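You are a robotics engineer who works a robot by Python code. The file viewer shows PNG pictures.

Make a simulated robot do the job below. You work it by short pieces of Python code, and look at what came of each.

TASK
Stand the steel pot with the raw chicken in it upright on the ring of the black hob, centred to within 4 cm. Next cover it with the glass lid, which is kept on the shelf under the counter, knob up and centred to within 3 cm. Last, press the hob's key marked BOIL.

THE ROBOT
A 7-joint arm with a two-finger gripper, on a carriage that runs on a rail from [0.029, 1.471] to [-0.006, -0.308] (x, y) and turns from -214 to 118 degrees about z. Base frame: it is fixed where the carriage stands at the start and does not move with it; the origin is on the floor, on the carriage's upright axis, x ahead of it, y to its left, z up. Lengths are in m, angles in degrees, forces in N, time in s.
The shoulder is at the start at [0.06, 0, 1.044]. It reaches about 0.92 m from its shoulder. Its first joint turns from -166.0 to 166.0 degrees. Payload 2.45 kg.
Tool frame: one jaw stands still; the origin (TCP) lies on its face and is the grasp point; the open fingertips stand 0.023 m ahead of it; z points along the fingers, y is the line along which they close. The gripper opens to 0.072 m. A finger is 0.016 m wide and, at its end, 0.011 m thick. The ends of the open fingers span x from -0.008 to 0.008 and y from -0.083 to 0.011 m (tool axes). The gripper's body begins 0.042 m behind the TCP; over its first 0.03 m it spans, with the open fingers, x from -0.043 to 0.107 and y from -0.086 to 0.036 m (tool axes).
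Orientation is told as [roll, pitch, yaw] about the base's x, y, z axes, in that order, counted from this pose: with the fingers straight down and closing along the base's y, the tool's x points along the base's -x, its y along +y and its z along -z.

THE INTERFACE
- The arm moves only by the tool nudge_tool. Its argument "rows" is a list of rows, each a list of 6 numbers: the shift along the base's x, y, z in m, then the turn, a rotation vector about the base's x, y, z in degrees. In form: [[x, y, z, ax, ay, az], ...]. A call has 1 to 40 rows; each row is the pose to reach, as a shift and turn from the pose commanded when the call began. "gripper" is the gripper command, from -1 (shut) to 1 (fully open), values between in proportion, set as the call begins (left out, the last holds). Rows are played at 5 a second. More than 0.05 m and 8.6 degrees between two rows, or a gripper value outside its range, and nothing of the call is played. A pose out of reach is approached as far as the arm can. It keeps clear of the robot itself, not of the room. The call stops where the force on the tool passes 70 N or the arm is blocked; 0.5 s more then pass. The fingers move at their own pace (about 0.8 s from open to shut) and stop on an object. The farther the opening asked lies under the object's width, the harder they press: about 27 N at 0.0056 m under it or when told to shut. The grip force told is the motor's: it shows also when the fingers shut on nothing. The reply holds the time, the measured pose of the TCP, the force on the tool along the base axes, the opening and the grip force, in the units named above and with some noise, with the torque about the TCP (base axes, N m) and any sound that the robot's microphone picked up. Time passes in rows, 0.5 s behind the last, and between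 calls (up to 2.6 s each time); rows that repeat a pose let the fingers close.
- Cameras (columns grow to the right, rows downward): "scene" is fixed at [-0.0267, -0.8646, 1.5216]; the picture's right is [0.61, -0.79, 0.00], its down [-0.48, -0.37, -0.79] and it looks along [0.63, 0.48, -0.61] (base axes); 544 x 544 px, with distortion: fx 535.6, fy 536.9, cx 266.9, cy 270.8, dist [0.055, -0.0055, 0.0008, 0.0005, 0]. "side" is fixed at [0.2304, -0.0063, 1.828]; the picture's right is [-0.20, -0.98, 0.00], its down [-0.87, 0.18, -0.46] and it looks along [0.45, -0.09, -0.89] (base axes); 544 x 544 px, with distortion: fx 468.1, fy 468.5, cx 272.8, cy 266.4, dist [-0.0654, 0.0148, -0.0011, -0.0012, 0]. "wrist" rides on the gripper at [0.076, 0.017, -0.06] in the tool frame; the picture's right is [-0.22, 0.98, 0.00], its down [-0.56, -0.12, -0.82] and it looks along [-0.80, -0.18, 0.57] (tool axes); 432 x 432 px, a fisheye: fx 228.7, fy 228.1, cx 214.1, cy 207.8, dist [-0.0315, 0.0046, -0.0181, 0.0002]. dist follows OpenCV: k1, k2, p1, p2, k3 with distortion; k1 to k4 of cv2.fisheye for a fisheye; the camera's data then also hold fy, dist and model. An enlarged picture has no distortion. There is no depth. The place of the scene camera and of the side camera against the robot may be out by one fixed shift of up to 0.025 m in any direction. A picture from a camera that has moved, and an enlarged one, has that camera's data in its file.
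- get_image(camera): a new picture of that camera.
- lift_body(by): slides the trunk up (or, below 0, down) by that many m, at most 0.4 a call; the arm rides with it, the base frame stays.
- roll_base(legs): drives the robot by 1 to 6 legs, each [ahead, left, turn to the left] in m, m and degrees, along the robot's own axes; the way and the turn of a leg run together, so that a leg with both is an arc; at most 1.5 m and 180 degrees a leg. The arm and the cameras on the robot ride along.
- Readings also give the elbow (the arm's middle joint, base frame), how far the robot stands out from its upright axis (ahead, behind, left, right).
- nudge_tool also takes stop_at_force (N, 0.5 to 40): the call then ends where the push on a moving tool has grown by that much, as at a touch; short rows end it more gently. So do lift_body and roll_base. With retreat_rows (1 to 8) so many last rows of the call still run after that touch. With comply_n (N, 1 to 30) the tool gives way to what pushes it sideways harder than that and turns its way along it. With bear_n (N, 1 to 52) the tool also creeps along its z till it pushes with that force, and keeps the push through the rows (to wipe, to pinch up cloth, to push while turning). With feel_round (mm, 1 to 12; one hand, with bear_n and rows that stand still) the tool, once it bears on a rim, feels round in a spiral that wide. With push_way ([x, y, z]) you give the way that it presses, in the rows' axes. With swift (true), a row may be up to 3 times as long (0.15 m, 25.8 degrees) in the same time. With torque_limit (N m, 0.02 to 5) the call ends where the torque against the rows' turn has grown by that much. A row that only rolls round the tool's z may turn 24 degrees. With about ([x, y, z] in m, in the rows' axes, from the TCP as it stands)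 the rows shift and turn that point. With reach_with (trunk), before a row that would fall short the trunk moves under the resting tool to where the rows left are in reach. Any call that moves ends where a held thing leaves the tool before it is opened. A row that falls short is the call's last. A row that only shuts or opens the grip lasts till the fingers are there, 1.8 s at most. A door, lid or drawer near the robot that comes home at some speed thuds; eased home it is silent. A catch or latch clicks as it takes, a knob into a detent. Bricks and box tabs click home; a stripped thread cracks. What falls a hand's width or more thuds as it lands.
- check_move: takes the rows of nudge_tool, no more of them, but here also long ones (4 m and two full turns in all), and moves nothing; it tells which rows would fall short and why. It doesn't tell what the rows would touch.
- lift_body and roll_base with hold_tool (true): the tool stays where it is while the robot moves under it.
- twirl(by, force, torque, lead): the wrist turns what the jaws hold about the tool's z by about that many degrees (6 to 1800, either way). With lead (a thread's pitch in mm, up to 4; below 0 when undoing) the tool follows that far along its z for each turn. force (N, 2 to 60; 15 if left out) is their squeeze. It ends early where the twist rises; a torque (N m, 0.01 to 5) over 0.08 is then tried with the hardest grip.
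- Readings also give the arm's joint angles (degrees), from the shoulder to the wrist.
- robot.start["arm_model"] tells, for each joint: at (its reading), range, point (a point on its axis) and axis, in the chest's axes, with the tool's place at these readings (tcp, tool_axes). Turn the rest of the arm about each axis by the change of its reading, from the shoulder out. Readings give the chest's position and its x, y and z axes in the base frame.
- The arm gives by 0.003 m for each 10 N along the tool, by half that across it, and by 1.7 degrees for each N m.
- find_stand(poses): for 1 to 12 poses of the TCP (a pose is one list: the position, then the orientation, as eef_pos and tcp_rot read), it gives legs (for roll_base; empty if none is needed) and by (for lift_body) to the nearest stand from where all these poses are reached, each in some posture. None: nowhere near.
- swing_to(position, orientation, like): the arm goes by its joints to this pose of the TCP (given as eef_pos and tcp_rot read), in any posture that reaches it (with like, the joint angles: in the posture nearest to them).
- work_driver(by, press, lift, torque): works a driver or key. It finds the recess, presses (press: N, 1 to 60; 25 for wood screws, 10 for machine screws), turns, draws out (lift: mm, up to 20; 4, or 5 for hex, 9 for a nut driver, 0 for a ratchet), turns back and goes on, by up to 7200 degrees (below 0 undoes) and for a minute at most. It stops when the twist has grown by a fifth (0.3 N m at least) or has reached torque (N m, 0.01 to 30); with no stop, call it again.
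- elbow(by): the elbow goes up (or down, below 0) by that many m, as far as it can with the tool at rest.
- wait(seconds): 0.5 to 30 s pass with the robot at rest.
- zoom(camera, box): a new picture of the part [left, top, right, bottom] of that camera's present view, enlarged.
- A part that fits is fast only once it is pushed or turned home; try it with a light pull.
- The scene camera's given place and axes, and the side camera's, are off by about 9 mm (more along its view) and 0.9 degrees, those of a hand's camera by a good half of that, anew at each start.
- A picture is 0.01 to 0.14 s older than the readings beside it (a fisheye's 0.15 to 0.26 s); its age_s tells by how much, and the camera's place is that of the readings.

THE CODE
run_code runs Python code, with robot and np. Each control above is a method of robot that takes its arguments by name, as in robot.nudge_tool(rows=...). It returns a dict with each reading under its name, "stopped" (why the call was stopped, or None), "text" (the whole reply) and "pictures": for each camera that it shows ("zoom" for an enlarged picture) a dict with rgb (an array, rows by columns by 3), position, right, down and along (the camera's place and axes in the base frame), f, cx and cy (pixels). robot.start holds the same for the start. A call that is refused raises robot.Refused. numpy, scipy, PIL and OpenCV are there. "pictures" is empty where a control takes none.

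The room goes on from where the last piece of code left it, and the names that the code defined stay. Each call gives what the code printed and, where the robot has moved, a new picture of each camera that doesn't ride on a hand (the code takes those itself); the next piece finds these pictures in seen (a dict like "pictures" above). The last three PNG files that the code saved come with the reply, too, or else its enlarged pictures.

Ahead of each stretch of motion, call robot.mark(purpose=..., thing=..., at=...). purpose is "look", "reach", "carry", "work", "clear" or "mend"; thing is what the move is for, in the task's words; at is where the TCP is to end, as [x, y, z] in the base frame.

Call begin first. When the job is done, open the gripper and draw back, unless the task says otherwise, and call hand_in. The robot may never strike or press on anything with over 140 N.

Request:
begin()

```text
The code runs in /workdir/runs/start0.
time: 0.0
eef_pos: [0.231, -0.373, 1.0878]
tcp_rot: [0.0, 0.0, 0.0]
wrist_force: [0.1, -0.1, 0.1]
wrist_torque: [-0.01, -0.02, 0.01]
grip_width: 0.072
grip_force: 0.1
joint angles: [75.0, 13.1, 11.6, 113.8, -20.1, 62.5, -78.7]
elbow: [0.0989, -0.1219, 1.43]
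trunk travel left (down, up): [-0.527, 0.063]
robot x, y, heading: [-0.0021, -0.0012, 0.0]
stands out: [0.292, 0.228, 1.684, 0.521]
chest position: [-0.0006, 0.0012, 1.0432]
chest axes: [[1.0, 0.0, 0.0], [0.0, 1.0, 0.0], [0.0, 0.0, 1.0]]
at 0 s; pictures: scene, side
```

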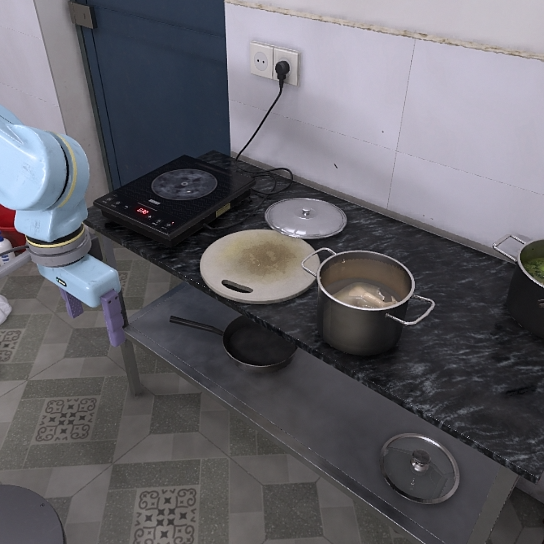

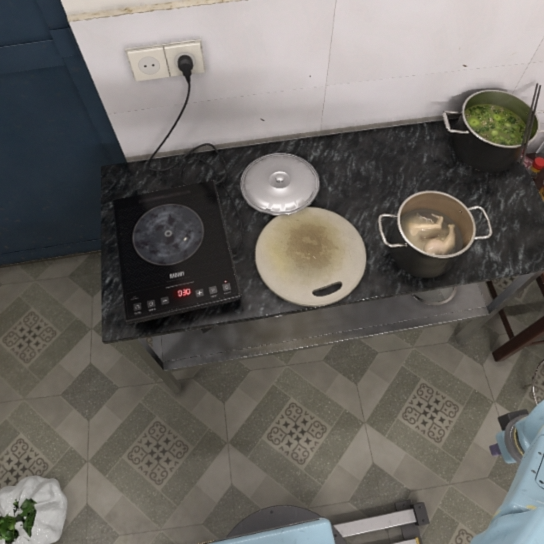

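```python
import json
from PIL import Image
s=robot.start
print(s.keys())
print(s['text'])
print(s['arm_model'])
for k,v in s['pictures'].items():
    print(k,{a:b for a,b in v.items() if a!='rgb'})
z1=robot.zoom(camera='side',box=[365,165,505,305])
z2=robot.zoom(camera='side',box=[100,175,260,335])
z3=robot.zoom(camera='scene',box=[290,220,450,380])
print({a:b for a,b in z1['pictures']['zoom'].items() if a!='rgb'}, z1['pictures']['zoom']['rgb'].shape)
```

```text
dict_keys(['stopped', 'text', 'time', 'eef_pos', 'tcp_rot', 'wrist_force', 'wrist_torque', 'grip_width', 'grip_force', 'joint angles', 'elbow', 'trunk travel left (down, up)', 'robot x, y, heading', 'stands out', 'chest position', 'chest axes', 'pictures', 'arm_model'])
time: 0.0
eef_pos: [0.231, -0.373, 1.0878]
tcp_rot: [0.0, 0.0, 0.0]
wrist_force: [0.1, -0.1, 0.1]
wrist_torque: [-0.01, -0.02, 0.01]
grip_width: 0.072
grip_force: 0.1
joint angles: [75.0, 13.1, 11.6, 113.8, -20.1, 62.5, -78.7]
elbow: [0.0989, -0.1219, 1.43]
trunk travel left (down, up): [-0.527, 0.063]
robot x, y, heading: [-0.0021, -0.0012, 0.0]
stands out: [0.292, 0.228, 1.684, 0.521]
chest position: [-0.0006, 0.0012, 1.0432]
chest axes: [[1.0, 0.0, 0.0], [0.0, 1.0, 0.0], [0.0, 0.0, 1.0]]
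{'at': [75.03, 13.1, 11.56, 113.81, -20.1, 62.48, -78.73], 'range': [[-164.0, 164.0], [-84.0, 118.0], [-147.0, 147.0], [2.0, 147.0], [-164.0, 164.0], [-164.0, 164.0], [-172.0, 172.0]], 'point': [[0.06, 0.0, -0.1684], [0.06, 0.0, 0.0], [0.0671, -0.0267, 0.1186], [0.1006, -0.1222, 0.3868], [0.1487, -0.2167, 0.3556], [0.2322, -0.3727, 0.2242], [0.2323, -0.3727, 0.1542]], 'axis': [[0.0, 0.0, -1.0], [0.9661, 0.2582, 0.0], [0.0585, -0.219, 0.974], [0.8961, 0.4415, 0.0454], [0.3789, -0.7076, -0.5964], [0.8494, 0.1693, -0.4999], [0.0003, -0.0001, -1.0]], 'slides': [False, False, False, False, False, False, False], 'tcp': [0.2323, -0.3727, 0.0426], 'tool_axes': [[-1.0, 0.0, -0.0003], [0.0, 1.0, -0.0001], [0.0003, -0.0001, -1.0]]}
scene {'position': array([-0.0267, -0.8646,  1.5216]), 'right': array([ 0.61  , -0.7924,  0.    ]), 'down': array([-0.4834, -0.3722, -0.7923]), 'along': array([ 0.6278,  0.4833, -0.6101]), 'f': 535.6, 'cx': 266.9, 'cy': 270.8, 'fy': 536.9, 'dist': array([ 0.055 , -0.0055,  0.0008,  0.0005,  0.    ]), 'model': 'radial', 'age_s': 0.032}
wrist {'position': array([ 0.1548, -0.3556,  1.1486]), 'right': array([2.176e-01, 9.760e-01, 2.000e-04]), 'down': array([ 0.5591, -0.1248,  0.8197]), 'along': array([ 0.8001, -0.1783, -0.5728]), 'f': 228.7, 'cx': 214.1, 'cy': 207.8, 'fy': 228.1, 'dist': array([-0.0315,  0.0046, -0.0181,  0.0002]), 'model': 'fisheye', 'age_s': 0.205}
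side {'position': array([ 0.2304, -0.0063,  1.828 ]), 'right': array([-0.2012, -0.9796,  0.    ]), 'down': array([-0.87  ,  0.1787, -0.4596]), 'along': array([ 0.4502, -0.0925, -0.8881]), 'f': 468.1, 'cx': 272.8, 'cy': 266.4, 'fy': 468.5, 'dist': array([-0.0654,  0.0148, -0.0011, -0.0012,  0.    ]), 'model': 'radial', 'age_s': 0.022}
{'position': array([ 0.2304, -0.0063,  1.828 ]), 'right': array([-0.2012, -0.9796,  0.    ]), 'down': array([-0.87  ,  0.1787, -0.4596]), 'along': array([ 0.4502, -0.0925, -0.8881]), 'f': 1763.2, 'cx': -348.7, 'cy': 392.0, 'age_s': 0.022} (544, 544, 3)
at 0 s; pictures: 002_zoom.png, 003_zoom.png, 004_zoom.png
```

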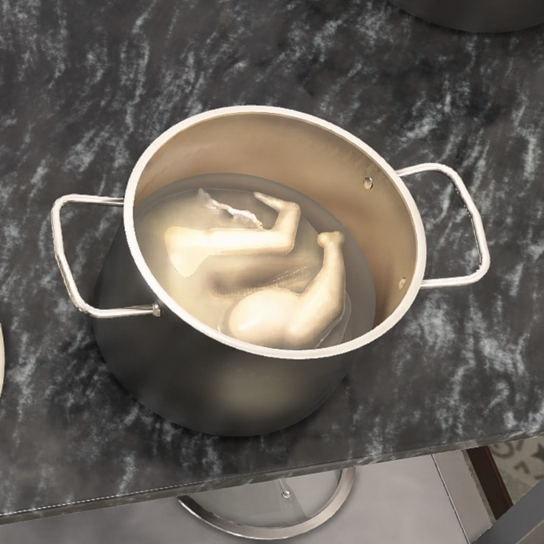

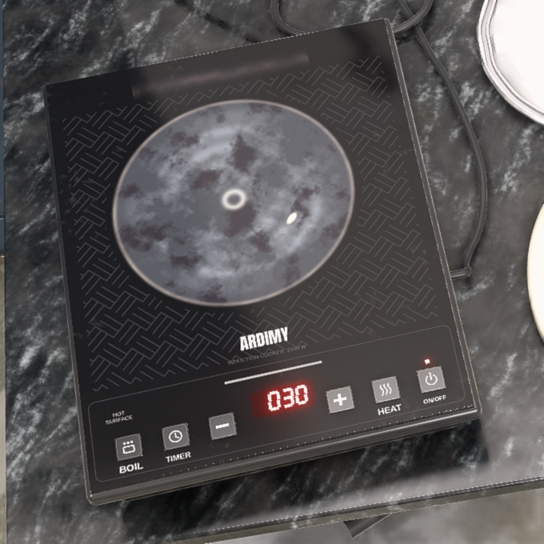

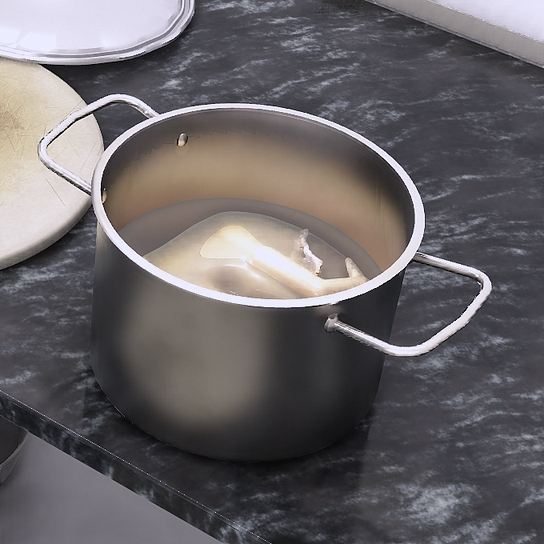

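```python
z4=robot.zoom(camera='scene',box=[360,405,480,525])
z5=robot.zoom(camera='scene',box=[85,125,265,305])
w=robot.get_image(camera='wrist')
Image.fromarray(z4['pictures']['zoom']['rgb']).save('a.png')
Image.fromarray(z5['pictures']['zoom']['rgb']).save('b.png')
Image.fromarray(w['pictures']['wrist']['rgb']).resize((864,864),Image.LANCZOS).save('c.png')
```

```text
at 0 s; pictures: a.png, b.png, c.png
```

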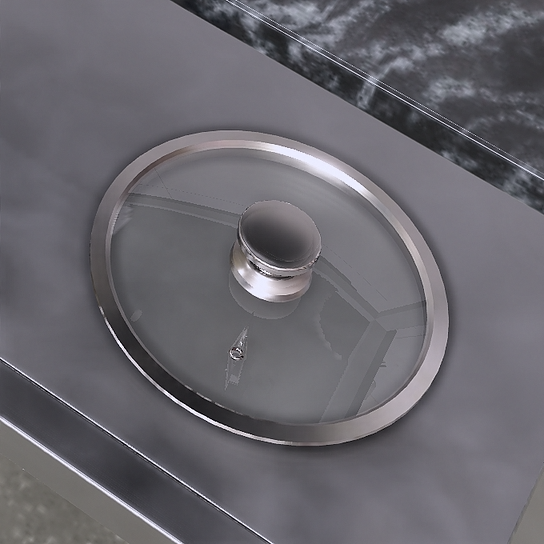

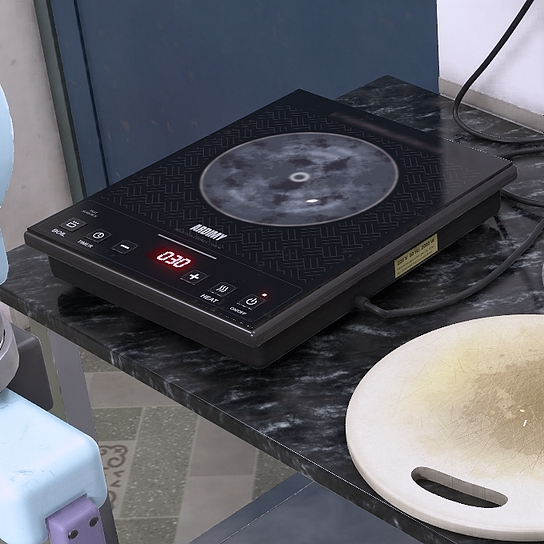

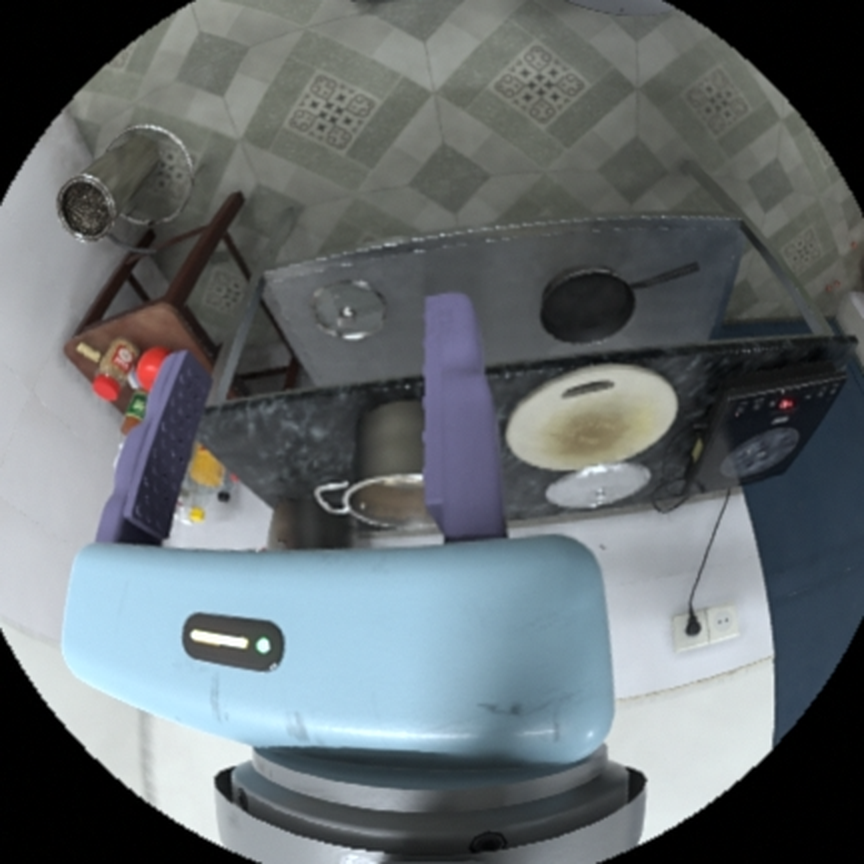

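```python
import cv2
from scipy.spatial.transform import Rotation as Rot
from scipy.optimize import least_squares
np.set_printoptions(precision=4,suppress=True)
def Kof(p): return np.array([[p['f'],0,p['cx']],[0,p.get('fy',p['f']),p['cy']],[0,0,1.]])
def Rof(p):
    M=np.array([p['right'],p['down'],p['along']],float)
    u,_,v=np.linalg.svd(M); return u@v
def ray(p,uv):
    K=Kof(p); pt=np.array([[uv]],float)
    if p.get('model')=='fisheye': n=cv2.fisheye.undistortPoints(pt,K,np.array(p['dist'],float))[0,0]
    elif p.get('model')=='radial': n=cv2.undistortPoints(pt,K,np.array(p['dist'],float))[0,0]
    else: n=np.array([(uv[0]-p['cx'])/K[0,0],(uv[1]-p['cy'])/K[1,1]])
    d=Rof(p).T@np.array([n[0],n[1],1.]); return np.array(p['position'],float),d/np.linalg.norm(d)
def proj(p,X):
    X=np.atleast_2d(np.array(X,float)); c=(X-p['position'])@Rof(p).T; K=Kof(p)
    if p.get('model')=='fisheye':
        r=np.hypot(c[:,0],c[:,1]); th=np.arctan2(r,c[:,2]); k=p['dist']
        td=th*(1+k[0]*th**2+k[1]*th**4+k[2]*th**6+k[3]*th**8)
        return np.c_[K[0,0]*td*c[:,0]/r+K[0,2],K[1,1]*td*c[:,1]/r+K[1,2]]
    d=np.array(p['dist'],float) if p.get('model')=='radial' else np.zeros(5)
    return cv2.projectPoints(c,np.zeros(3),np.zeros(3),K,d)[0][:,0]
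def tri(obs):
    A=np.zeros((3,3));b=np.zeros(3);rs=[ray(p,uv) for p,uv in obs]
    for o,d in rs:
        M=np.eye(3)-np.outer(d,d);A+=M;b+=M@o
    X=np.linalg.solve(A,b)
    return X,np.array([np.linalg.norm(np.cross(X-o,d)) for o,d in rs])
def onz(p,uv,z):
    o,d=ray(p,uv);return o+d*(z-o[2])/d[2]
Z=lambda z:z['pictures']['zoom']
Z1,Z2,Z3,Z4,Z5=map(Z,(z1,z2,z3,z4,z5))
W0=w['pictures']['wrist']; SC=s['pictures']['scene']; SD=s['pictures']['side']
print('ring',tri([(Z2,(234,199)),(Z5,(299,177))]))
print('boil',tri([(Z2,(128.5,446)),(Z5,(73,224))]))
print('timer',tri([(Z2,(175.5,436)),(Z5,(99,236))]))
print('plus',tri([(Z2,(340,400)),(Z5,(194.5,276))]))
print('onoff',tri([(Z2,(431,379)),(Z5,(252,301))]))
print('led',tri([(Z2,(427,361)),(Z5,(265,295))]))
print('counter FL',tri([(SD,(103,342)),(SC,(84,220))]))
print('counter BL',tri([(SD,(102,166)),(SC,(213,151))]))
print('steel lid knob',tri([(SD,(281,177)),(SC,(306,211))]))
print('rivet inside',tri([(Z1,(157,310)),(Z3,(103,196))]))
print('vent',tri([(Z1,(286,494)),(Z4,(237,352))]))
print('knob',tri([(W0,(347/2,314/2)),(Z4,(279,232))]))
```

```text
ring (array([0.8947, 0.1323, 0.8005]), array([0.0039, 0.0039]))
boil (array([0.7071, 0.2241, 0.8032]), array([0.0025, 0.0025]))
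timer (array([0.7085, 0.1914, 0.8022]), array([0.0026, 0.0026]))
plus (array([0.7118, 0.0743, 0.8044]), array([0.0025, 0.0025]))
onoff (array([0.7146, 0.0086, 0.8044]), array([0.003, 0.003]))
led (array([0.73  , 0.0094, 0.8023]), array([0.0032, 0.0032]))
counter FL (array([0.6802, 0.337 , 0.7043]), array([0.0042, 0.0042]))
counter BL (array([1.2127, 0.3148, 0.7312]), array([0.0069, 0.0069]))
steel lid knob (array([ 1.0302, -0.192 ,  0.7711]), array([0.0084, 0.0084]))
rivet inside (array([ 0.7137, -0.4333,  0.853 ]), array([0.0037, 0.0037]))
vent (array([ 0.7533, -0.7057,  0.3465]), array([0.0077, 0.0077]))
knob (array([ 0.8074, -0.6934,  0.366 ]), array([0.0022, 0.0022]))
at 0 s; pictures: none, as the robot has not moved
```

```python
def tiles(cam,size,n,ov=12):
    out=[];st=size/n
    for i in range(n):
        for j in range(n):
            wd=st+2*ov
            l=min(max(0,j*st-ov),size-wd);t=min(max(0,i*st-ov),size-wd)
            try: out.append(Z(robot.zoom(camera=cam,box=[int(l),int(t),int(l+wd),int(t+wd)])))
            except Exception as e: print(cam,i,j,e)
    return out
T={'scene':tiles('scene',544,3),'side':tiles('side',544,3),'wrist':tiles('wrist',432,4)}
print({a:b for a,b in T['wrist'][5].items() if a!='rgb'})
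print({a:b for a,b in T['wrist'][0].items() if a!='rgb'})
def ortho(ps,O,U,V,nu,nv):
    uu,vv=np.meshgrid(np.arange(nu),np.arange(nv))
    X=np.array(O)+uu[...,None]*np.array(U)+vv[...,None]*np.array(V)
    X=X.reshape(-1,3)
    out=np.zeros((nv,nu,3),np.uint8);best=np.full((nv,nu),-1.)
    for p in ps:
        c=(X-p['position'])@Rof(p).T
        if p.get('model'): uv=proj(p,X)
        else: uv=np.c_[p['f']*c[:,0]/c[:,2]+p['cx'],p.get('fy',p['f'])*c[:,1]/c[:,2]+p['cy']]
        h,wd=p['rgb'].shape[:2]
        m=np.minimum(np.minimum(uv[:,0],wd-1-uv[:,0]),np.minimum(uv[:,1],h-1-uv[:,1]));m[c[:,2]<=0.01]=-2
        m=m.reshape(nv,nu);uv=uv.reshape(nv,nu,2).astype(np.float32)
        im=cv2.remap(p['rgb'],uv[...,0],uv[...,1],cv2.INTER_LINEAR)
        k=(m>best)&(m>0);out[k]=im[k];best[k]=m[k]
    return out
ims=[ortho(T[c],[1.3,0.45,0.73],[0,-0.0015,0],[-0.0015,0,0],940,480) for c in T]
Image.fromarray(np.vstack(ims)).save('a.png')
ims=[ortho(T[c],[1.1,1.0,0.0],[0,-0.002,0],[-0.002,0,0],940,480) for c in T]
Image.fromarray(np.vstack(ims)).save('b.png')
zf=Z(robot.zoom(camera='scene',box=[40,255,140,355]))
Image.fromarray(zf['rgb']).resize((1088,1088),Image.LANCZOS).save('c.png')
```

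```text
{'position': array([ 0.1548, -0.3556,  1.1486]), 'right': array([0.2176, 0.976 , 0.0002]), 'down': array([ 0.5591, -0.1248,  0.8197]), 'along': array([ 0.8001, -0.1783, -0.5728]), 'f': 608.9, 'cx': 391.2, 'cy': 371.4, 'age_s': 0.205}
{'position': array([ 0.1548, -0.3556,  1.1486]), 'right': array([0.2176, 0.976 , 0.0002]), 'down': array([ 0.5591, -0.1248,  0.8197]), 'along': array([ 0.8001, -0.1783, -0.5728]), 'f': 242.8, 'cx': 520.5, 'cy': 520.5, 'age_s': 0.205}
at 0 s; pictures: a.png, b.png, c.png
```

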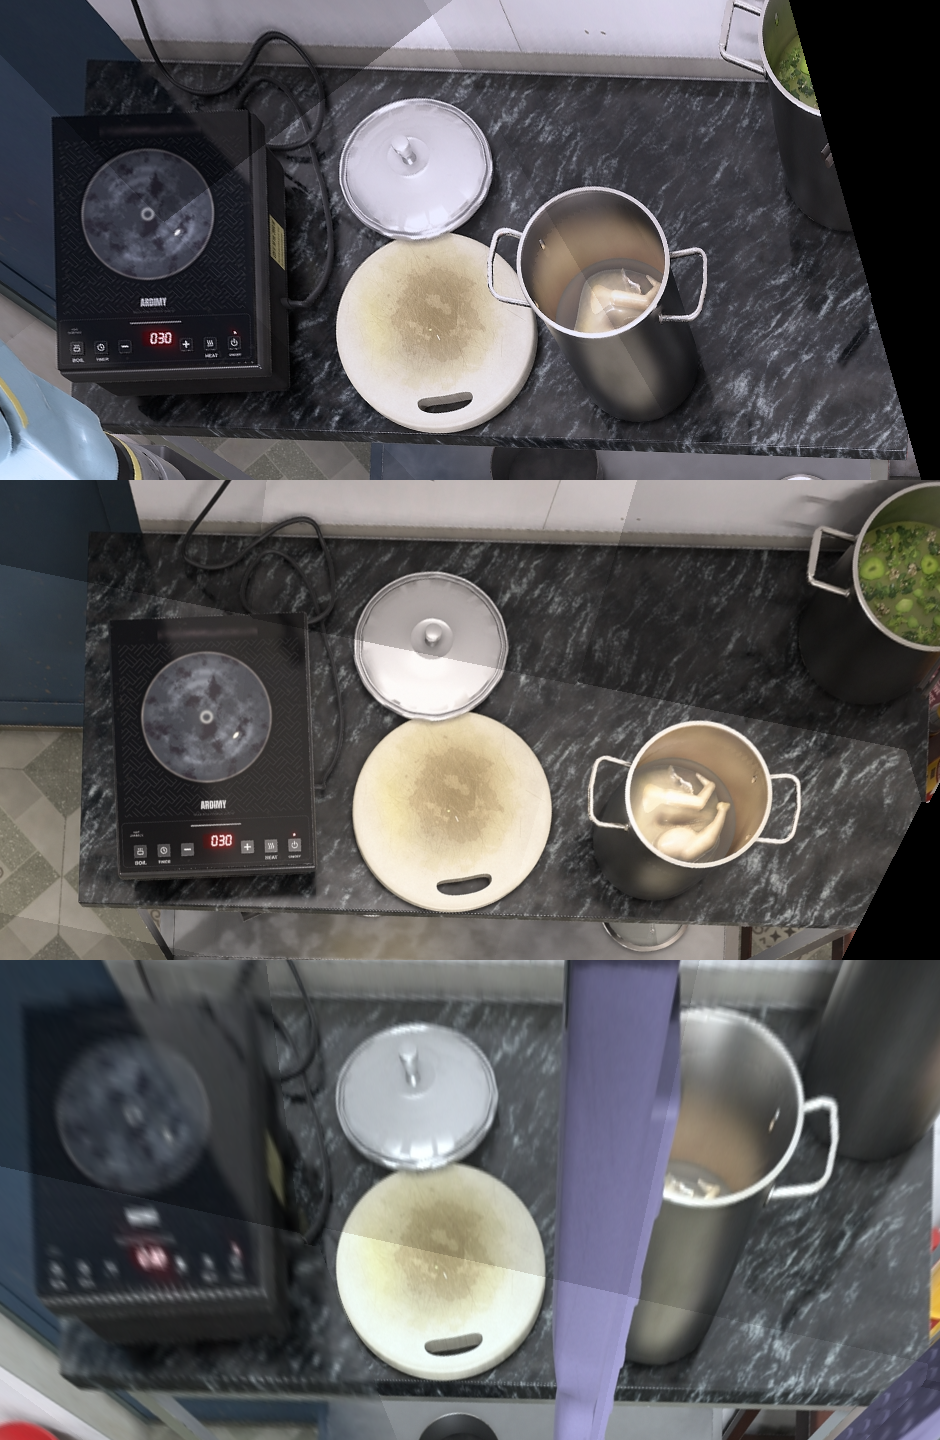

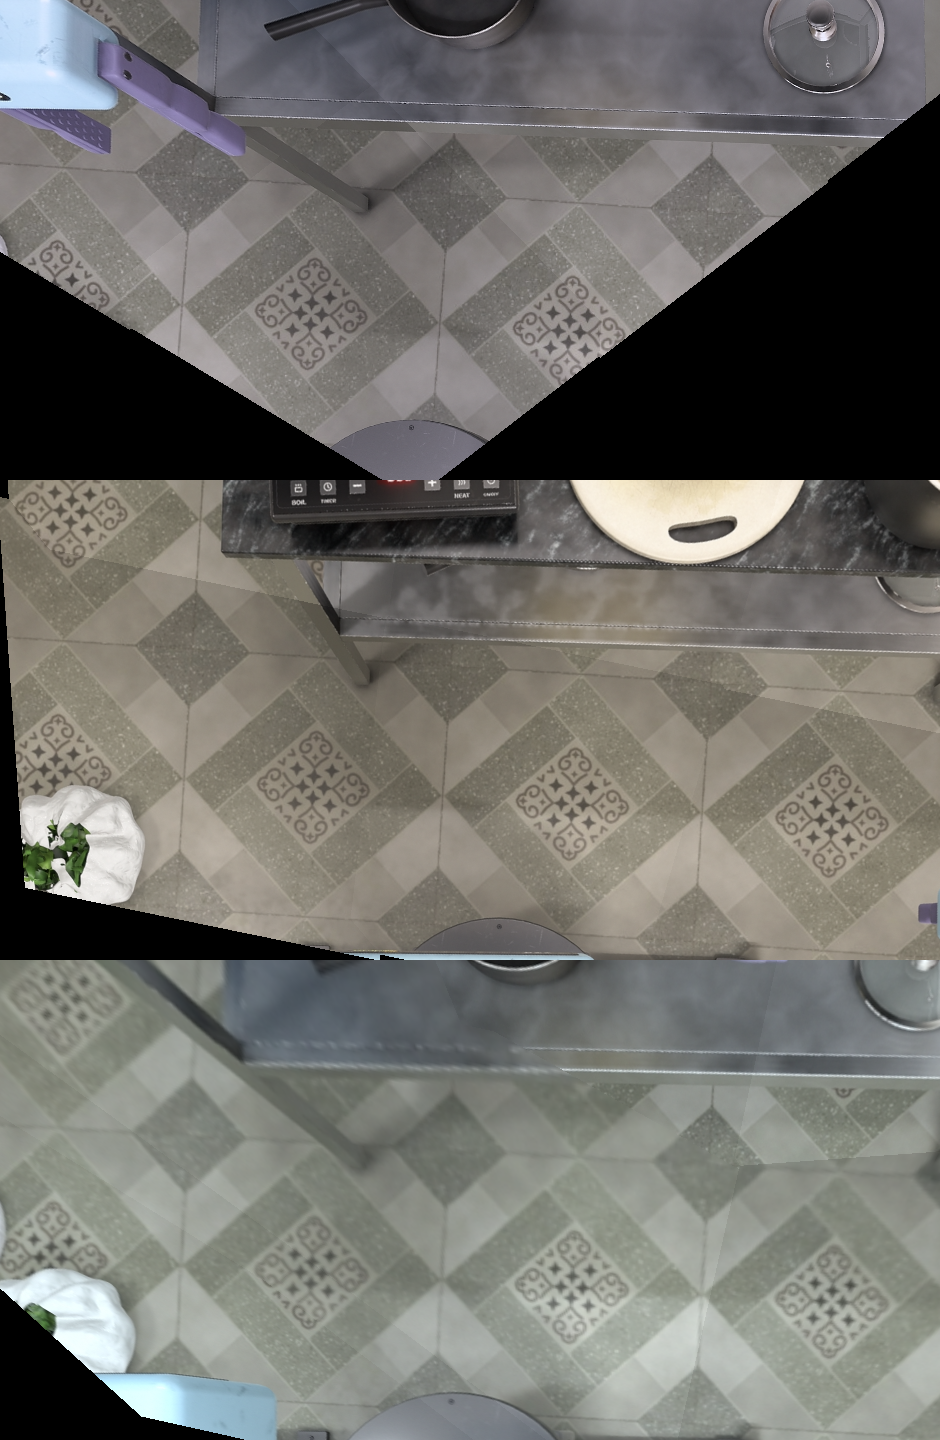

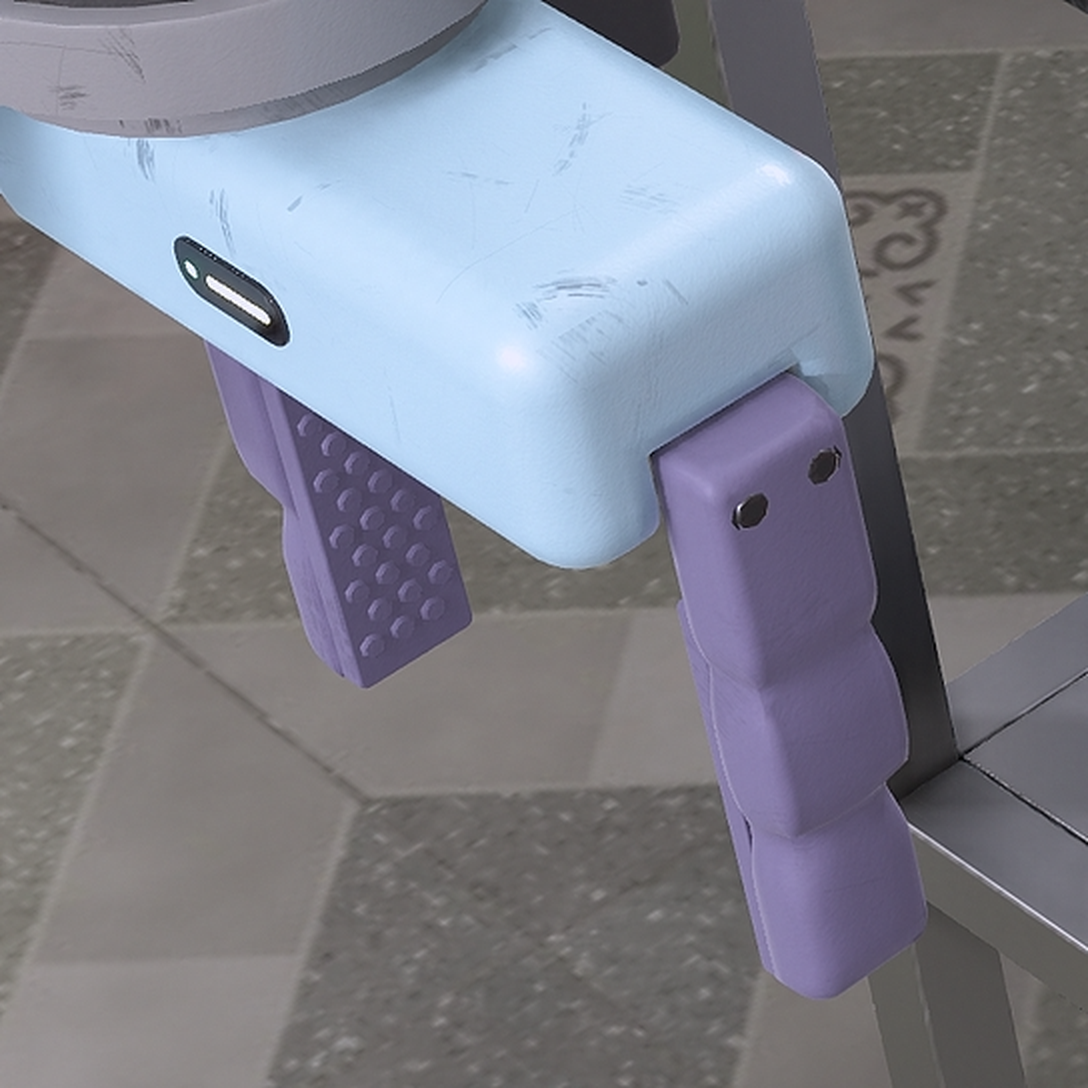

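```python
zs=Z(robot.zoom(camera='side',box=[454,400,544,490]))
Image.fromarray(zs['rgb']).resize((1088,1088),Image.LANCZOS).save('a.png')
zw=Z(robot.zoom(camera='wrist',box=[60,110,260,310]))
im=cv2.resize(zw['rgb'],(1088,1088),interpolation=cv2.INTER_CUBIC)
R0=np.diag([-1.,1,-1])
def Rtool(rpy): return Rot.from_euler('xyz',rpy,degrees=True).as_matrix()@R0
P0=np.array(s['eef_pos'])
tips=np.array([[x,y,0.023] for y in (0.011,0,-0.072,-0.083) for x in (0.008,-0.008)])
uv=proj(zw,P0+tips@R0.T)*2+.5
print(uv)
for u in uv: cv2.circle(im,(int(u[0]),int(u[1])),3,(255,0,0),-1)
Image.fromarray(im).save('b.png')
print(proj(zs,P0+tips@R0.T)*2+.5)
print(proj(zf,P0+tips@R0.T)*2+.5)
```

```text
[[745.6902 210.1023]
 [760.9209 289.4267]
 [670.1504 223.5182]
 [693.2913 300.0799]
 [237.4461 300.3668]
 [300.5096 361.9521]
 [179.4586 310.6654]
 [247.1642 370.3552]]
[[ 526.0726  658.4516]
 [ 476.5456  534.9709]
 [ 601.7367  640.8622]
 [ 551.5186  517.7341]
 [1091.6765  526.9674]
 [1037.0351  406.1103]
 [1165.726   509.7533]
 [1110.4241  389.2376]]
[[341.138  641.2408]
 [455.3082 568.5169]
 [400.2907 680.6116]
 [514.4796 606.7428]
 [811.807  954.508 ]
 [925.7488 872.4304]
 [878.6621 999.0054]
 [992.5017 915.5539]]
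at 0 s; pictures: a.png, b.png
```

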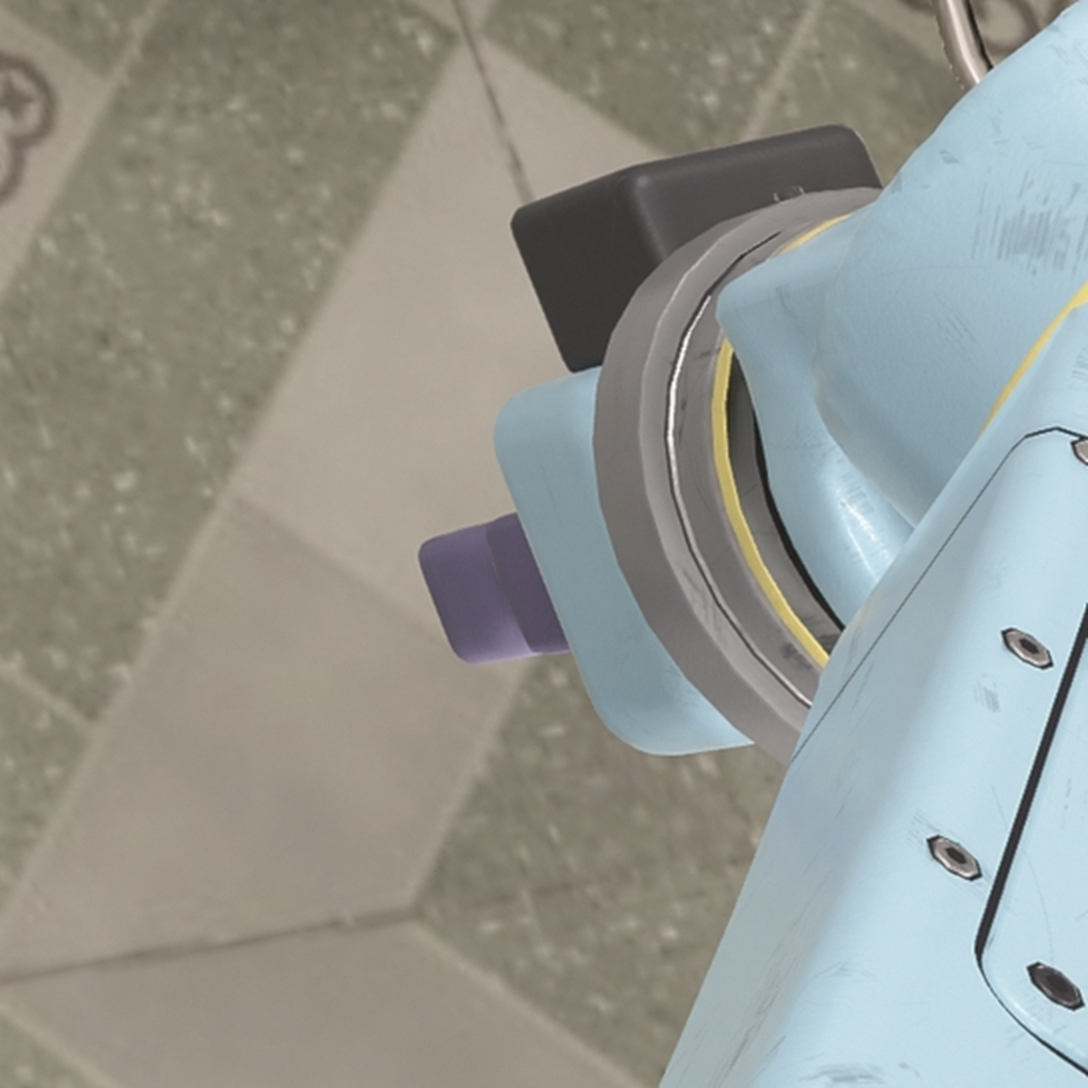

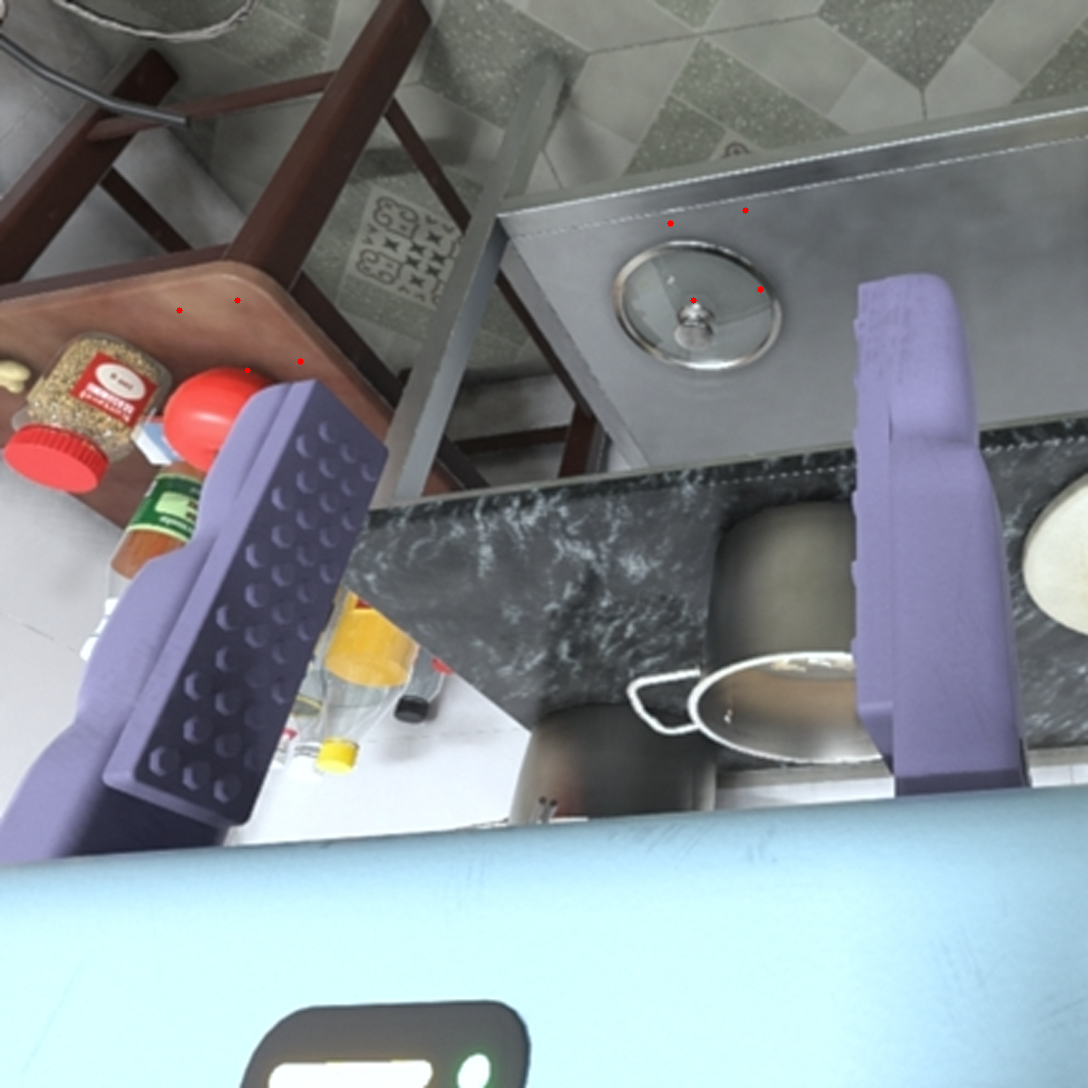

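```python
def hp(im,s1=1.2,s2=8):
    g=np.log(cv2.cvtColor(im,cv2.COLOR_RGB2GRAY).astype(np.float32)+15)
    return cv2.GaussianBlur(g,(0,0),s1)-cv2.GaussianBlur(g,(0,0),s2)
def match(A,B,pts,h=24,sr=30,thr=0.65,s1=1.2):
    a,b=hp(A,s1),hp(B,s1);out={}
    for (u,v) in pts:
        if min(u,v)<h or u+h>=a.shape[1] or v+h>=a.shape[0]: continue
        if (A[v-h:v+h+1,u-h:u+h+1].sum(2)==0).any(): continue
        t=a[v-h:v+h+1,u-h:u+h+1]
        u0,v0=max(0,u-h-sr),max(0,v-h-sr)
        r=cv2.matchTemplate(b[v0:v+h+sr+1,u0:u+h+sr+1],t,cv2.TM_CCOEFF_NORMED)
        _,m,_,(i,j)=cv2.minMaxLoc(r)
        if m<thr or i<1 or j<1 or i>=r.shape[1]-1 or j>=r.shape[0]-1: continue
        r2=r.copy();r2[max(0,j-5):j+6,max(0,i-5):i+6]=-1
        if r2.max()>m-0.15: continue
        di=(r[j,i-1]-r[j,i+1])/(2*(r[j,i-1]-2*m+r[j,i+1]));dj=(r[j-1,i]-r[j+1,i])/(2*(r[j-1,i]-2*m+r[j+1,i]))
        out[(u,v)]=(u0+i+h+di,v0+j+h+dj,m)
    return out
CAM={'scene':SC,'side':SD,'wrist':W0}
tracks=[]  # (plane, {cam:(pic,uv)})
def plane_tracks(name,O,res,nu,nv,mask,step=30,cams=('side','scene','wrist'),sr=30):
    O=np.array(O);U=np.array([0,-res,0]);V=np.array([-res,0,0])
    I={c:ortho(T[c],O,U,V,nu,nv) for c in cams}
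    pts=[(u,v) for u in range(25,nu,step) for v in range(25,nv,step) if mask(O+u*U+v*V)]
    M={c:match(I[cams[0]],I[c],pts,sr=sr) for c in cams[1:]}
    print(name,{c:len(M[c]) for c in M})
    for p in pts:
        o={c:O+M[c][p][0]*U+M[c][p][1]*V for c in M if p in M[c]}
        if o:
            o[cams[0]]=O+p[0]*U+p[1]*V
            tracks.append((name,{c:(X-CAM[c]['position'])/np.linalg.norm(X-CAM[c]['position']) for c,X in o.items()}))
def mcounter(X):
    x,y=X[:2]
    if x<0.69 or x>1.17 or y>0.28 or y<-0.9: return False
    if y>-0.09 and x<1.14: return False
    if np.hypot(x-0.8,y+0.23)<0.19 or np.hypot(x-1.05,y+0.2)<0.16 or np.hypot(x-0.8,y+0.58)<0.17: return False
    return True
plane_tracks('counter',[1.3,0.45,0.73],0.0015,940,480,mcounter,step=22)
plane_tracks('floor',[1.1,1.0,0.0],0.002,940,480,lambda X:0.28<X[0]<0.68 or (X[1]>0.62 and X[0]>0.5))
plane_tracks('hob',[1.1,0.32,0.80],0.001,400,460,lambda X:0.7<X[0]<1.0 and 0.02<X[1]<0.23,sr=40)
plane_tracks('board',[1.0,-0.05,0.745],0.001,400,400,lambda X:np.hypot(X[0]-0.79,X[1]+0.22)<0.11,sr=40)
k=1088/432
ties=[('scene',ray(zf,(365/2,688/2))[1],[0.008,0,0.023]),('scene',ray(zf,(473/2,622/2))[1],[-0.008,0,0.023]),
      ('scene',ray(zf,(820/2,1006/2))[1],[0.008,-0.083,0.023]),('scene',ray(zf,(932/2,930/2))[1],[-0.008,-0.083,0.023]),
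      ('side',ray(zs,(462/2,666/2))[1],[0.008,0.011,0.023]),('side',ray(zs,(413/2,543/2))[1],[-0.008,0.011,0.023]),
      ('wrist',ray(zw,(860/k,283/k))[1],[0.008,0,0.023]),('wrist',ray(zw,(315/k,378/k))[1],[0.008,-0.072,0.023]),('wrist',ray(zw,(391/k,451/k))[1],[-0.008,-0.072,0.023])]
names=['scene','side','wrist'];planes=['counter','hob','board']
def unpack(x): return {c:(x[6*i:6*i+3],Rot.from_rotvec(x[6*i+3:6*i+6]).as_matrix()) for i,c in enumerate(names)},dict(zip(planes,x[18:21]),floor=0.)
def resid(x,verbose=False):
    C,zz=unpack(x);r=[]
    for pl,o in tracks:
        Xs=[];Ws=[]
        for c,d in o.items():
            oo=CAM[c]['position']+C[c][0];dd=C[c][1]@d
            Xs.append(oo+dd*(zz[pl]-oo[2])/dd[2])
        Xs=np.array(Xs);r+=list(((Xs-Xs.mean(0))[:,:2]/(0.001 if pl=='floor' else 0.0007)).ravel())
    n=len(r)
    for c,d,t in ties:
        oo=CAM[c]['position']+C[c][0];dd=C[c][1]@d
        r+=list(np.cross(P0+R0@np.array(t)-oo,dd)/0.0012)
    if verbose: print(np.median(np.abs(r[:n])),np.round(r[n:],1))
    for i,c in enumerate(names):
        sp,sa=(0.004,0.5) if c=='wrist' else (0.014,0.8)
        r+=list(x[6*i:6*i+3]/sp)+list(x[6*i+3:6*i+6]/np.radians(sa))
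    return np.array(r)
sol=least_squares(resid,np.r_[np.zeros(18),0.73,0.8,0.745],loss='soft_l1',x_scale=0.01)
resid(sol.x,True);COR,ZZ=unpack(sol.x)
for i,c in enumerate(names): print(c,sol.x[6*i:6*i+3],np.degrees(sol.x[6*i+3:6*i+6]))
print(ZZ, np.sqrt(np.diag(np.linalg.inv(sol.jac.T@sol.jac))))
```

```text
counter {'scene': 85, 'wrist': 27}
floor {'scene': 95, 'wrist': 177}
hob {'scene': 51, 'wrist': 23}
board {'scene': 32, 'wrist': 29}
0.17126570680005482 [-0.1 -0.3 -0.3 -0.2  0.2  0.1 -0.  -0.  -0.  -0.2  0.3  0.1 -0.2 -0.6
  0.3 -0.  -0.7  0.3  0.8  0.3  0.6  0.1  0.4 -0.3  0.3  0.7 -0.4]
scene [-0.0012 -0.016   0.0098] [-0.0894 -0.4827  0.561 ]
side [ 0.0023 -0.0075  0.009 ] [0.1575 0.3331 0.3717]
wrist [-0.0021 -0.      0.0011] [-0.0981 -0.0393 -0.2012]
{'counter': np.float64(0.7505464580473409), 'hob': np.float64(0.8116169986380775), 'board': np.float64(0.7621789133975887), 'floor': 0.0} [0.003  0.0018 0.001  0.0005 0.0006 0.0061 0.0025 0.0009 0.0013 0.0006
 0.0008 0.0061 0.0007 0.0007 0.0007 0.0005 0.0006 0.0061 0.0007 0.0006
 0.0006]
at 0 s; pictures: none, as the robot has not moved
```

```python
def fix(p,c,Rt=None):
    q=dict(p);dp,dR=COR[c]
    if c=='wrist':
        A=Rof(p).T@Rof(W0); dp=A@dp; dR=A@dR@A.T
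    q['position']=p['position']+dp
    M=Rof(p)@dR.T;q['right'],q['down'],q['along']=M
    return q
F1,F2,F3,F4,F5=fix(Z1,'side'),fix(Z2,'side'),fix(Z3,'scene'),fix(Z4,'scene'),fix(Z5,'scene')
FW=fix(zw,'wrist');FSC=fix(SC,'scene');FSD=fix(SD,'side');FW0=fix(W0,'wrist')
print('ring',tri([(F2,(234,199)),(F5,(299,177))]))
print('boil',tri([(F2,(128.5,446)),(F5,(73,224))]))
print('timer',tri([(F2,(175.5,436)),(F5,(99,236))]))
print('vent',tri([(F1,(286,494)),(F4,(237,352)),(FW,(671/k,280/k))]))
print('knobtop',tri([(F4,(279,232)),(FW,(694/k,335/k))]))
def fitcirc(obs,x0):
    def f(x):
        return np.array([np.linalg.norm(onz(p,uv,x[2])[:2]-x[:2])-x[3] for p,l in obs for uv in l])
    r=least_squares(f,x0);return r.x,np.abs(r.fun).max()
rim1=[(124,205),(135,165),(175,122),(250,105),(320,117),(385,160),(420,215),(426,255),(410,305),(370,341),(300,359),(230,346),(170,309),(135,258)]
rim3=[(92,190),(105,151),(150,118),(230,103),(310,114),(380,147),(418,190),(425,225),(405,267),(360,294),(290,307),(210,298),(140,267),(102,226)]
rimw=[(688/k,706/k),(710/k,673/k),(760/k,656/k),(830/k,652/k),(715/k,741/k),(780/k,760/k),(850/k,763/k)]
print('rim',fitcirc([(F1,rim1),(F3,rim3)],[0.75,-0.5,0.89,0.1]))
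print('rim',fitcirc([(F1,rim1),(F3,rim3),(FW,rimw)],[0.75,-0.5,0.89,0.1]))
lid4=[(90,250),(105,192),(150,149),(225,130),(310,146),(385,194),(435,262),(449,325),(430,388),(380,430),(310,446),(230,432),(155,385),(105,320)]
lid1=[(178,497),(215,527),(270,540),(320,524),(348,494),(355,468)]
lidw=[(612/k,298/k),(640/k,250/k),(690/k,239/k),(750/k,260/k),(783/k,315/k),(760/k,360/k),(715/k,371/k),(650/k,352/k)]
print('lid',fitcirc([(F4,lid4),(F1,lid1),(FW,lidw)],[0.8,-0.7,0.35,0.1]))
print('counter edge',[onz(FSD,u,0.7505) for u in [(103,341),(102,166),(440,119)]],[onz(F1,u,0.7505) for u in [(2,514),(300,466),(540,428)]],onz(FW,(335/k,555/k),0.7505))
print('edge under', onz(FW,(600/k,478/k),0.72),onz(FW,(600/k,478/k),0.73),onz(FW,(800/k,471/k),0.7505))
print('handle',tri([(F1,(57,203)),(F3,(122,97))]),tri([(F1,(88,311)),(F3,(42,150))]),tri([(F1,(447,169)),(F3,(487,281))]),tri([(F1,(484,273)),(F3,(415,352))]))
zl=Z(robot.zoom(camera='scene',box=[398,438,444,484]))
zl2=Z(robot.zoom(camera='wrist',box=[150,132,198,180]))
Image.fromarray(zl['rgb']).resize((1088,1088),Image.LANCZOS).save('a.png')
Image.fromarray(zl2['rgb']).resize((864,864),Image.LANCZOS).save('b.png')
```

```text
ring (array([0.8906, 0.1299, 0.8116]), array([0.0001, 0.0001]))
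boil (array([0.7032, 0.2212, 0.8126]), array([0.0001, 0.0001]))
timer (array([0.705 , 0.1886, 0.8116]), array([0., 0.]))
vent (array([ 0.7608, -0.7106,  0.3491]), array([0.0014, 0.0009, 0.0019]))
knobtop (array([ 0.82  , -0.7017,  0.3776]), array([0.0005, 0.0005]))
rim (array([ 0.7501, -0.521 ,  0.8798,  0.0955]), np.float64(0.0011051009871729106))
rim (array([ 0.7496, -0.5211,  0.8805,  0.0958]), np.float64(0.002527232212282099))
lid (array([ 0.8203, -0.7024,  0.3356,  0.097 ]), np.float64(0.005566426368295213))
counter edge [array([0.657 , 0.3244, 0.7505]), array([1.2014, 0.3105, 0.7505]), array([ 1.1839, -0.7392,  0.7505])] [array([ 0.6406, -0.3319,  0.7505]), array([ 0.6351, -0.5396,  0.7505]), array([ 0.6301, -0.7107,  0.7505])] [ 0.6552 -0.8971  0.7505]
edge under [ 0.645  -0.6708  0.72  ] [ 0.6335 -0.6635  0.73  ] [ 0.6332 -0.5093  0.7505]
handle (array([ 0.8017, -0.3953,  0.8678]), array([0.0003, 0.0003])) (array([ 0.7198, -0.39  ,  0.8703]), array([0.0012, 0.0012])) (array([ 0.7756, -0.6535,  0.8702]), array([0.0003, 0.0003])) (array([ 0.6981, -0.6472,  0.8683]), array([0.0013, 0.0013]))
at 0 s; pictures: a.png, b.png
```

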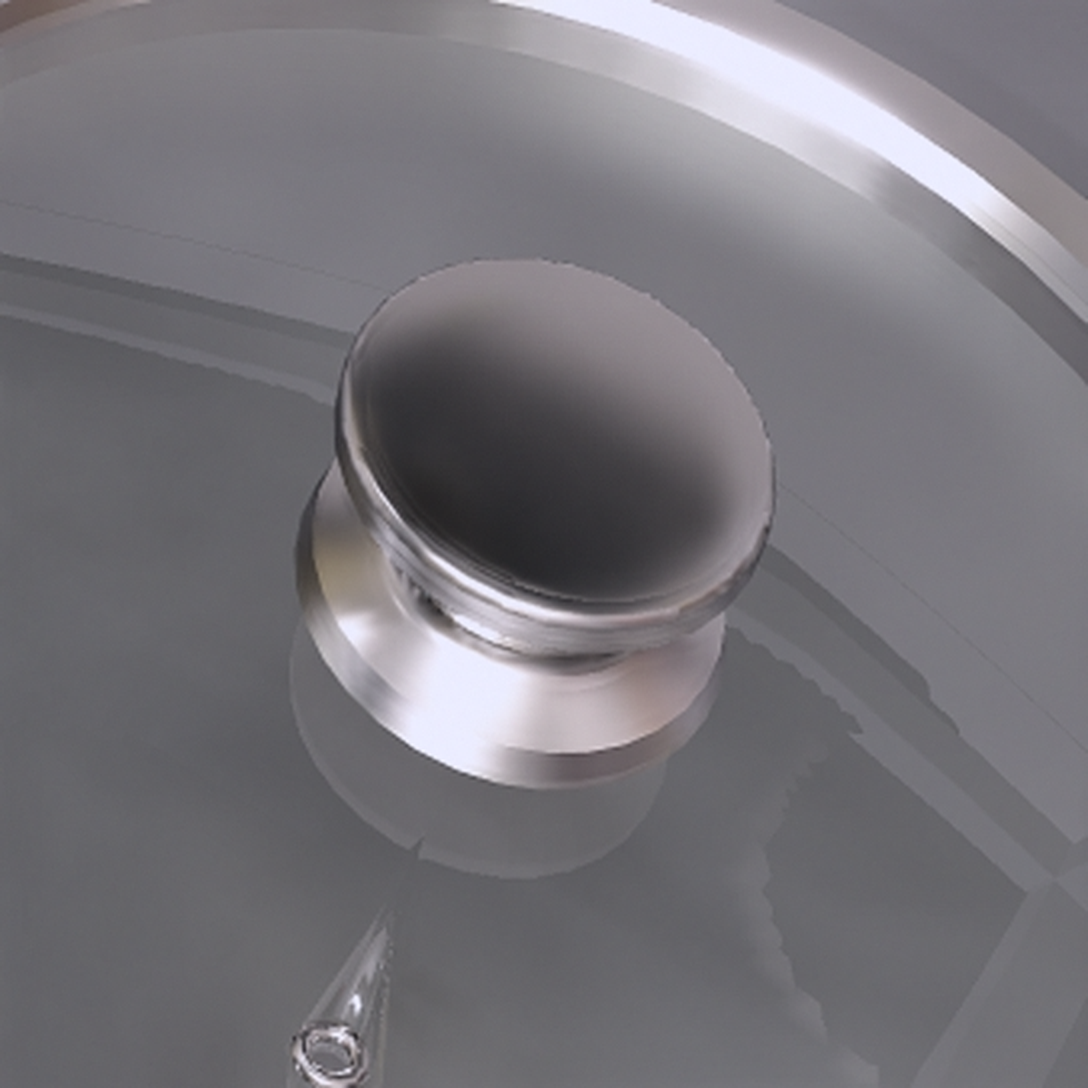

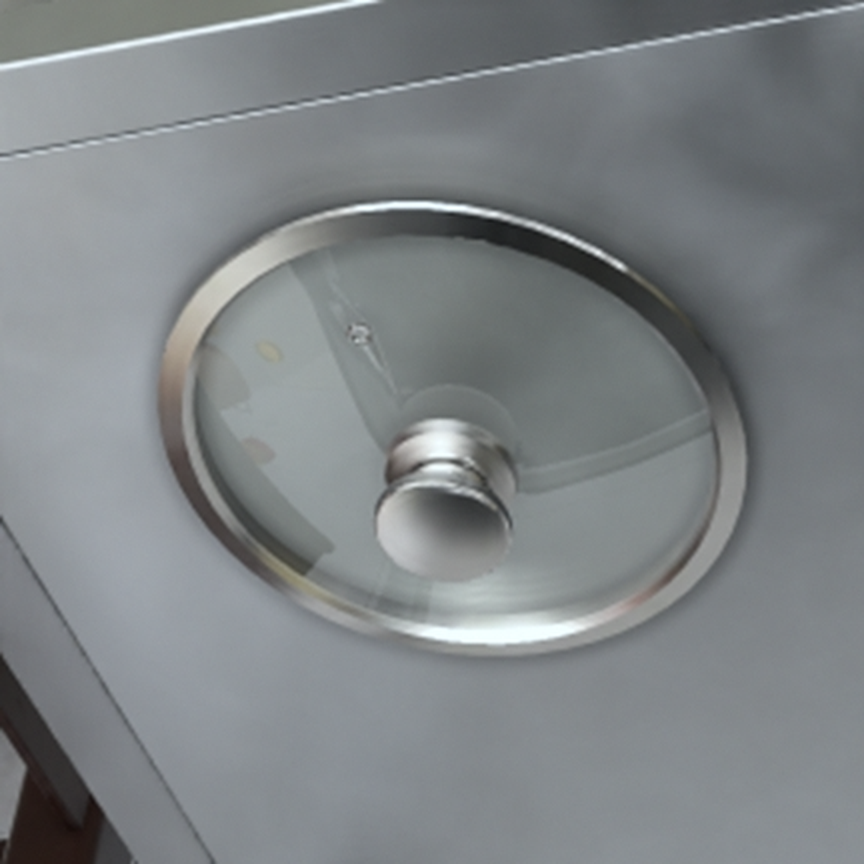

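```python
AM=s['arm_model'];AT=np.array(AM['at']);AP=np.array(AM['point']);AX=np.array(AM['axis']);AX/=np.linalg.norm(AX,axis=1)[:,None];RG=np.array(AM['range'])
def fk(q,chest=(0,0,1.044)):
    R=np.eye(3);t=np.zeros(3);pts=[]
    for i in range(7):
        pts.append(R@AP[i]+t)
        Ri=Rot.from_rotvec(AX[i]*np.radians(q[i]-AT[i])).as_matrix()
        t=t+R@(AP[i]-Ri@AP[i]);R=R@Ri
    return R@np.array(AM['tcp'])+t+chest,R@R0,np.array(pts)+chest
def ik(P,R,q0,chest):
    def f(q):
        p,r,_=fk(q,chest)
        return np.r_[(p-P)*1000,Rot.from_matrix(r@R.T).as_rotvec()*300,(q-q0)*0.01]
    r=least_squares(f,np.clip(q0,RG[:,0]+.1,RG[:,1]-.1),bounds=(RG[:,0],RG[:,1]))
    return r.x,np.linalg.norm(r.fun[:6])
def rpy(R): return Rot.from_matrix(R@R0.T).as_euler('xyz',degrees=True)
for j4 in (2,10,20,30,40):
    q=AT.copy();q[3]=j4;p,r,pts=fk(q);print(j4,np.linalg.norm(pts[5]-pts[1]))
# pad length
for uv in [(137,790),(245,825),(315,378),(391,451)]:
    o,d=ray(FW,(uv[0]/k,uv[1]/k));X=o+d*(P0[1]-0.072-o[1])/d[1];print('pad',R0.T@(X-P0))
for x in (0.80,0.79,0.78,0.77):
    for yaw in (90,-90):
        r=robot.find_stand(poses=[[x,0.13,0.915,0,0,yaw]]);print(x,yaw,r['text'])
FL=fix(zl,'scene');FL2=fix(zl2,'wrist')
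h=lambda l:[(a/2-.25,b/2-.25) for a,b in l]
print('knob top',fitcirc([(FL,h([(337,410),(365,325),(430,275),(520,258),(620,280),(720,355),(773,470),(745,560),(680,605),(590,618),(480,585),(380,500)])),(FL2,h([(374,520),(390,492),(435,480),(490,497),(513,535),(495,568),(450,581),(395,560)]))],[0.82,-0.7,0.37,0.02]))
print('knob base',fitcirc([(FL,h([(295,570),(305,515),(325,660),(420,750),(550,788),(660,758),(718,680)])),(FL2,h([(384,465),(400,435),(445,418),(495,437),(516,475)]))],[0.82,-0.7,0.35,0.02]))
print('lid',fitcirc([(F4,lid4),(FL2,h([(158,400),(200,285),(300,218),(410,200),(560,235),(690,335),(747,470),(700,590),(510,657),(330,620),(200,515)]))],[0.82,-0.7,0.33,0.1]))
```

```text
2 0.7311960038758935
10 0.7339007466642807
20 0.7323155611133841
30 0.7252261839843797
40 0.7126886287232861
pad [ 0.0071 -0.072  -0.0312]
pad [-0.0067 -0.072  -0.0305]
pad [ 0.0085 -0.072   0.0233]
pad [-0.0071 -0.072   0.0236]
0.8 90 legs: None
by: None
0.8 -90 legs: None
by: None
0.79 90 legs: None
by: None
0.79 -90 legs: None
by: None
0.78 90 legs: None
by: None
0.78 -90 legs: None
by: None
0.77 90 legs: None
by: None
0.77 -90 legs: None
by: None
knob top (array([ 0.8198, -0.7024,  0.3775,  0.0216]), np.float64(0.0007943637832309378))
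knob base (array([ 0.8189, -0.7027,  0.3496,  0.0215]), np.float64(0.00140274457437237))
lid (array([ 0.8191, -0.7029,  0.3381,  0.0963]), np.float64(0.0036164752570575914))
at 0 s; pictures: scene, side
```

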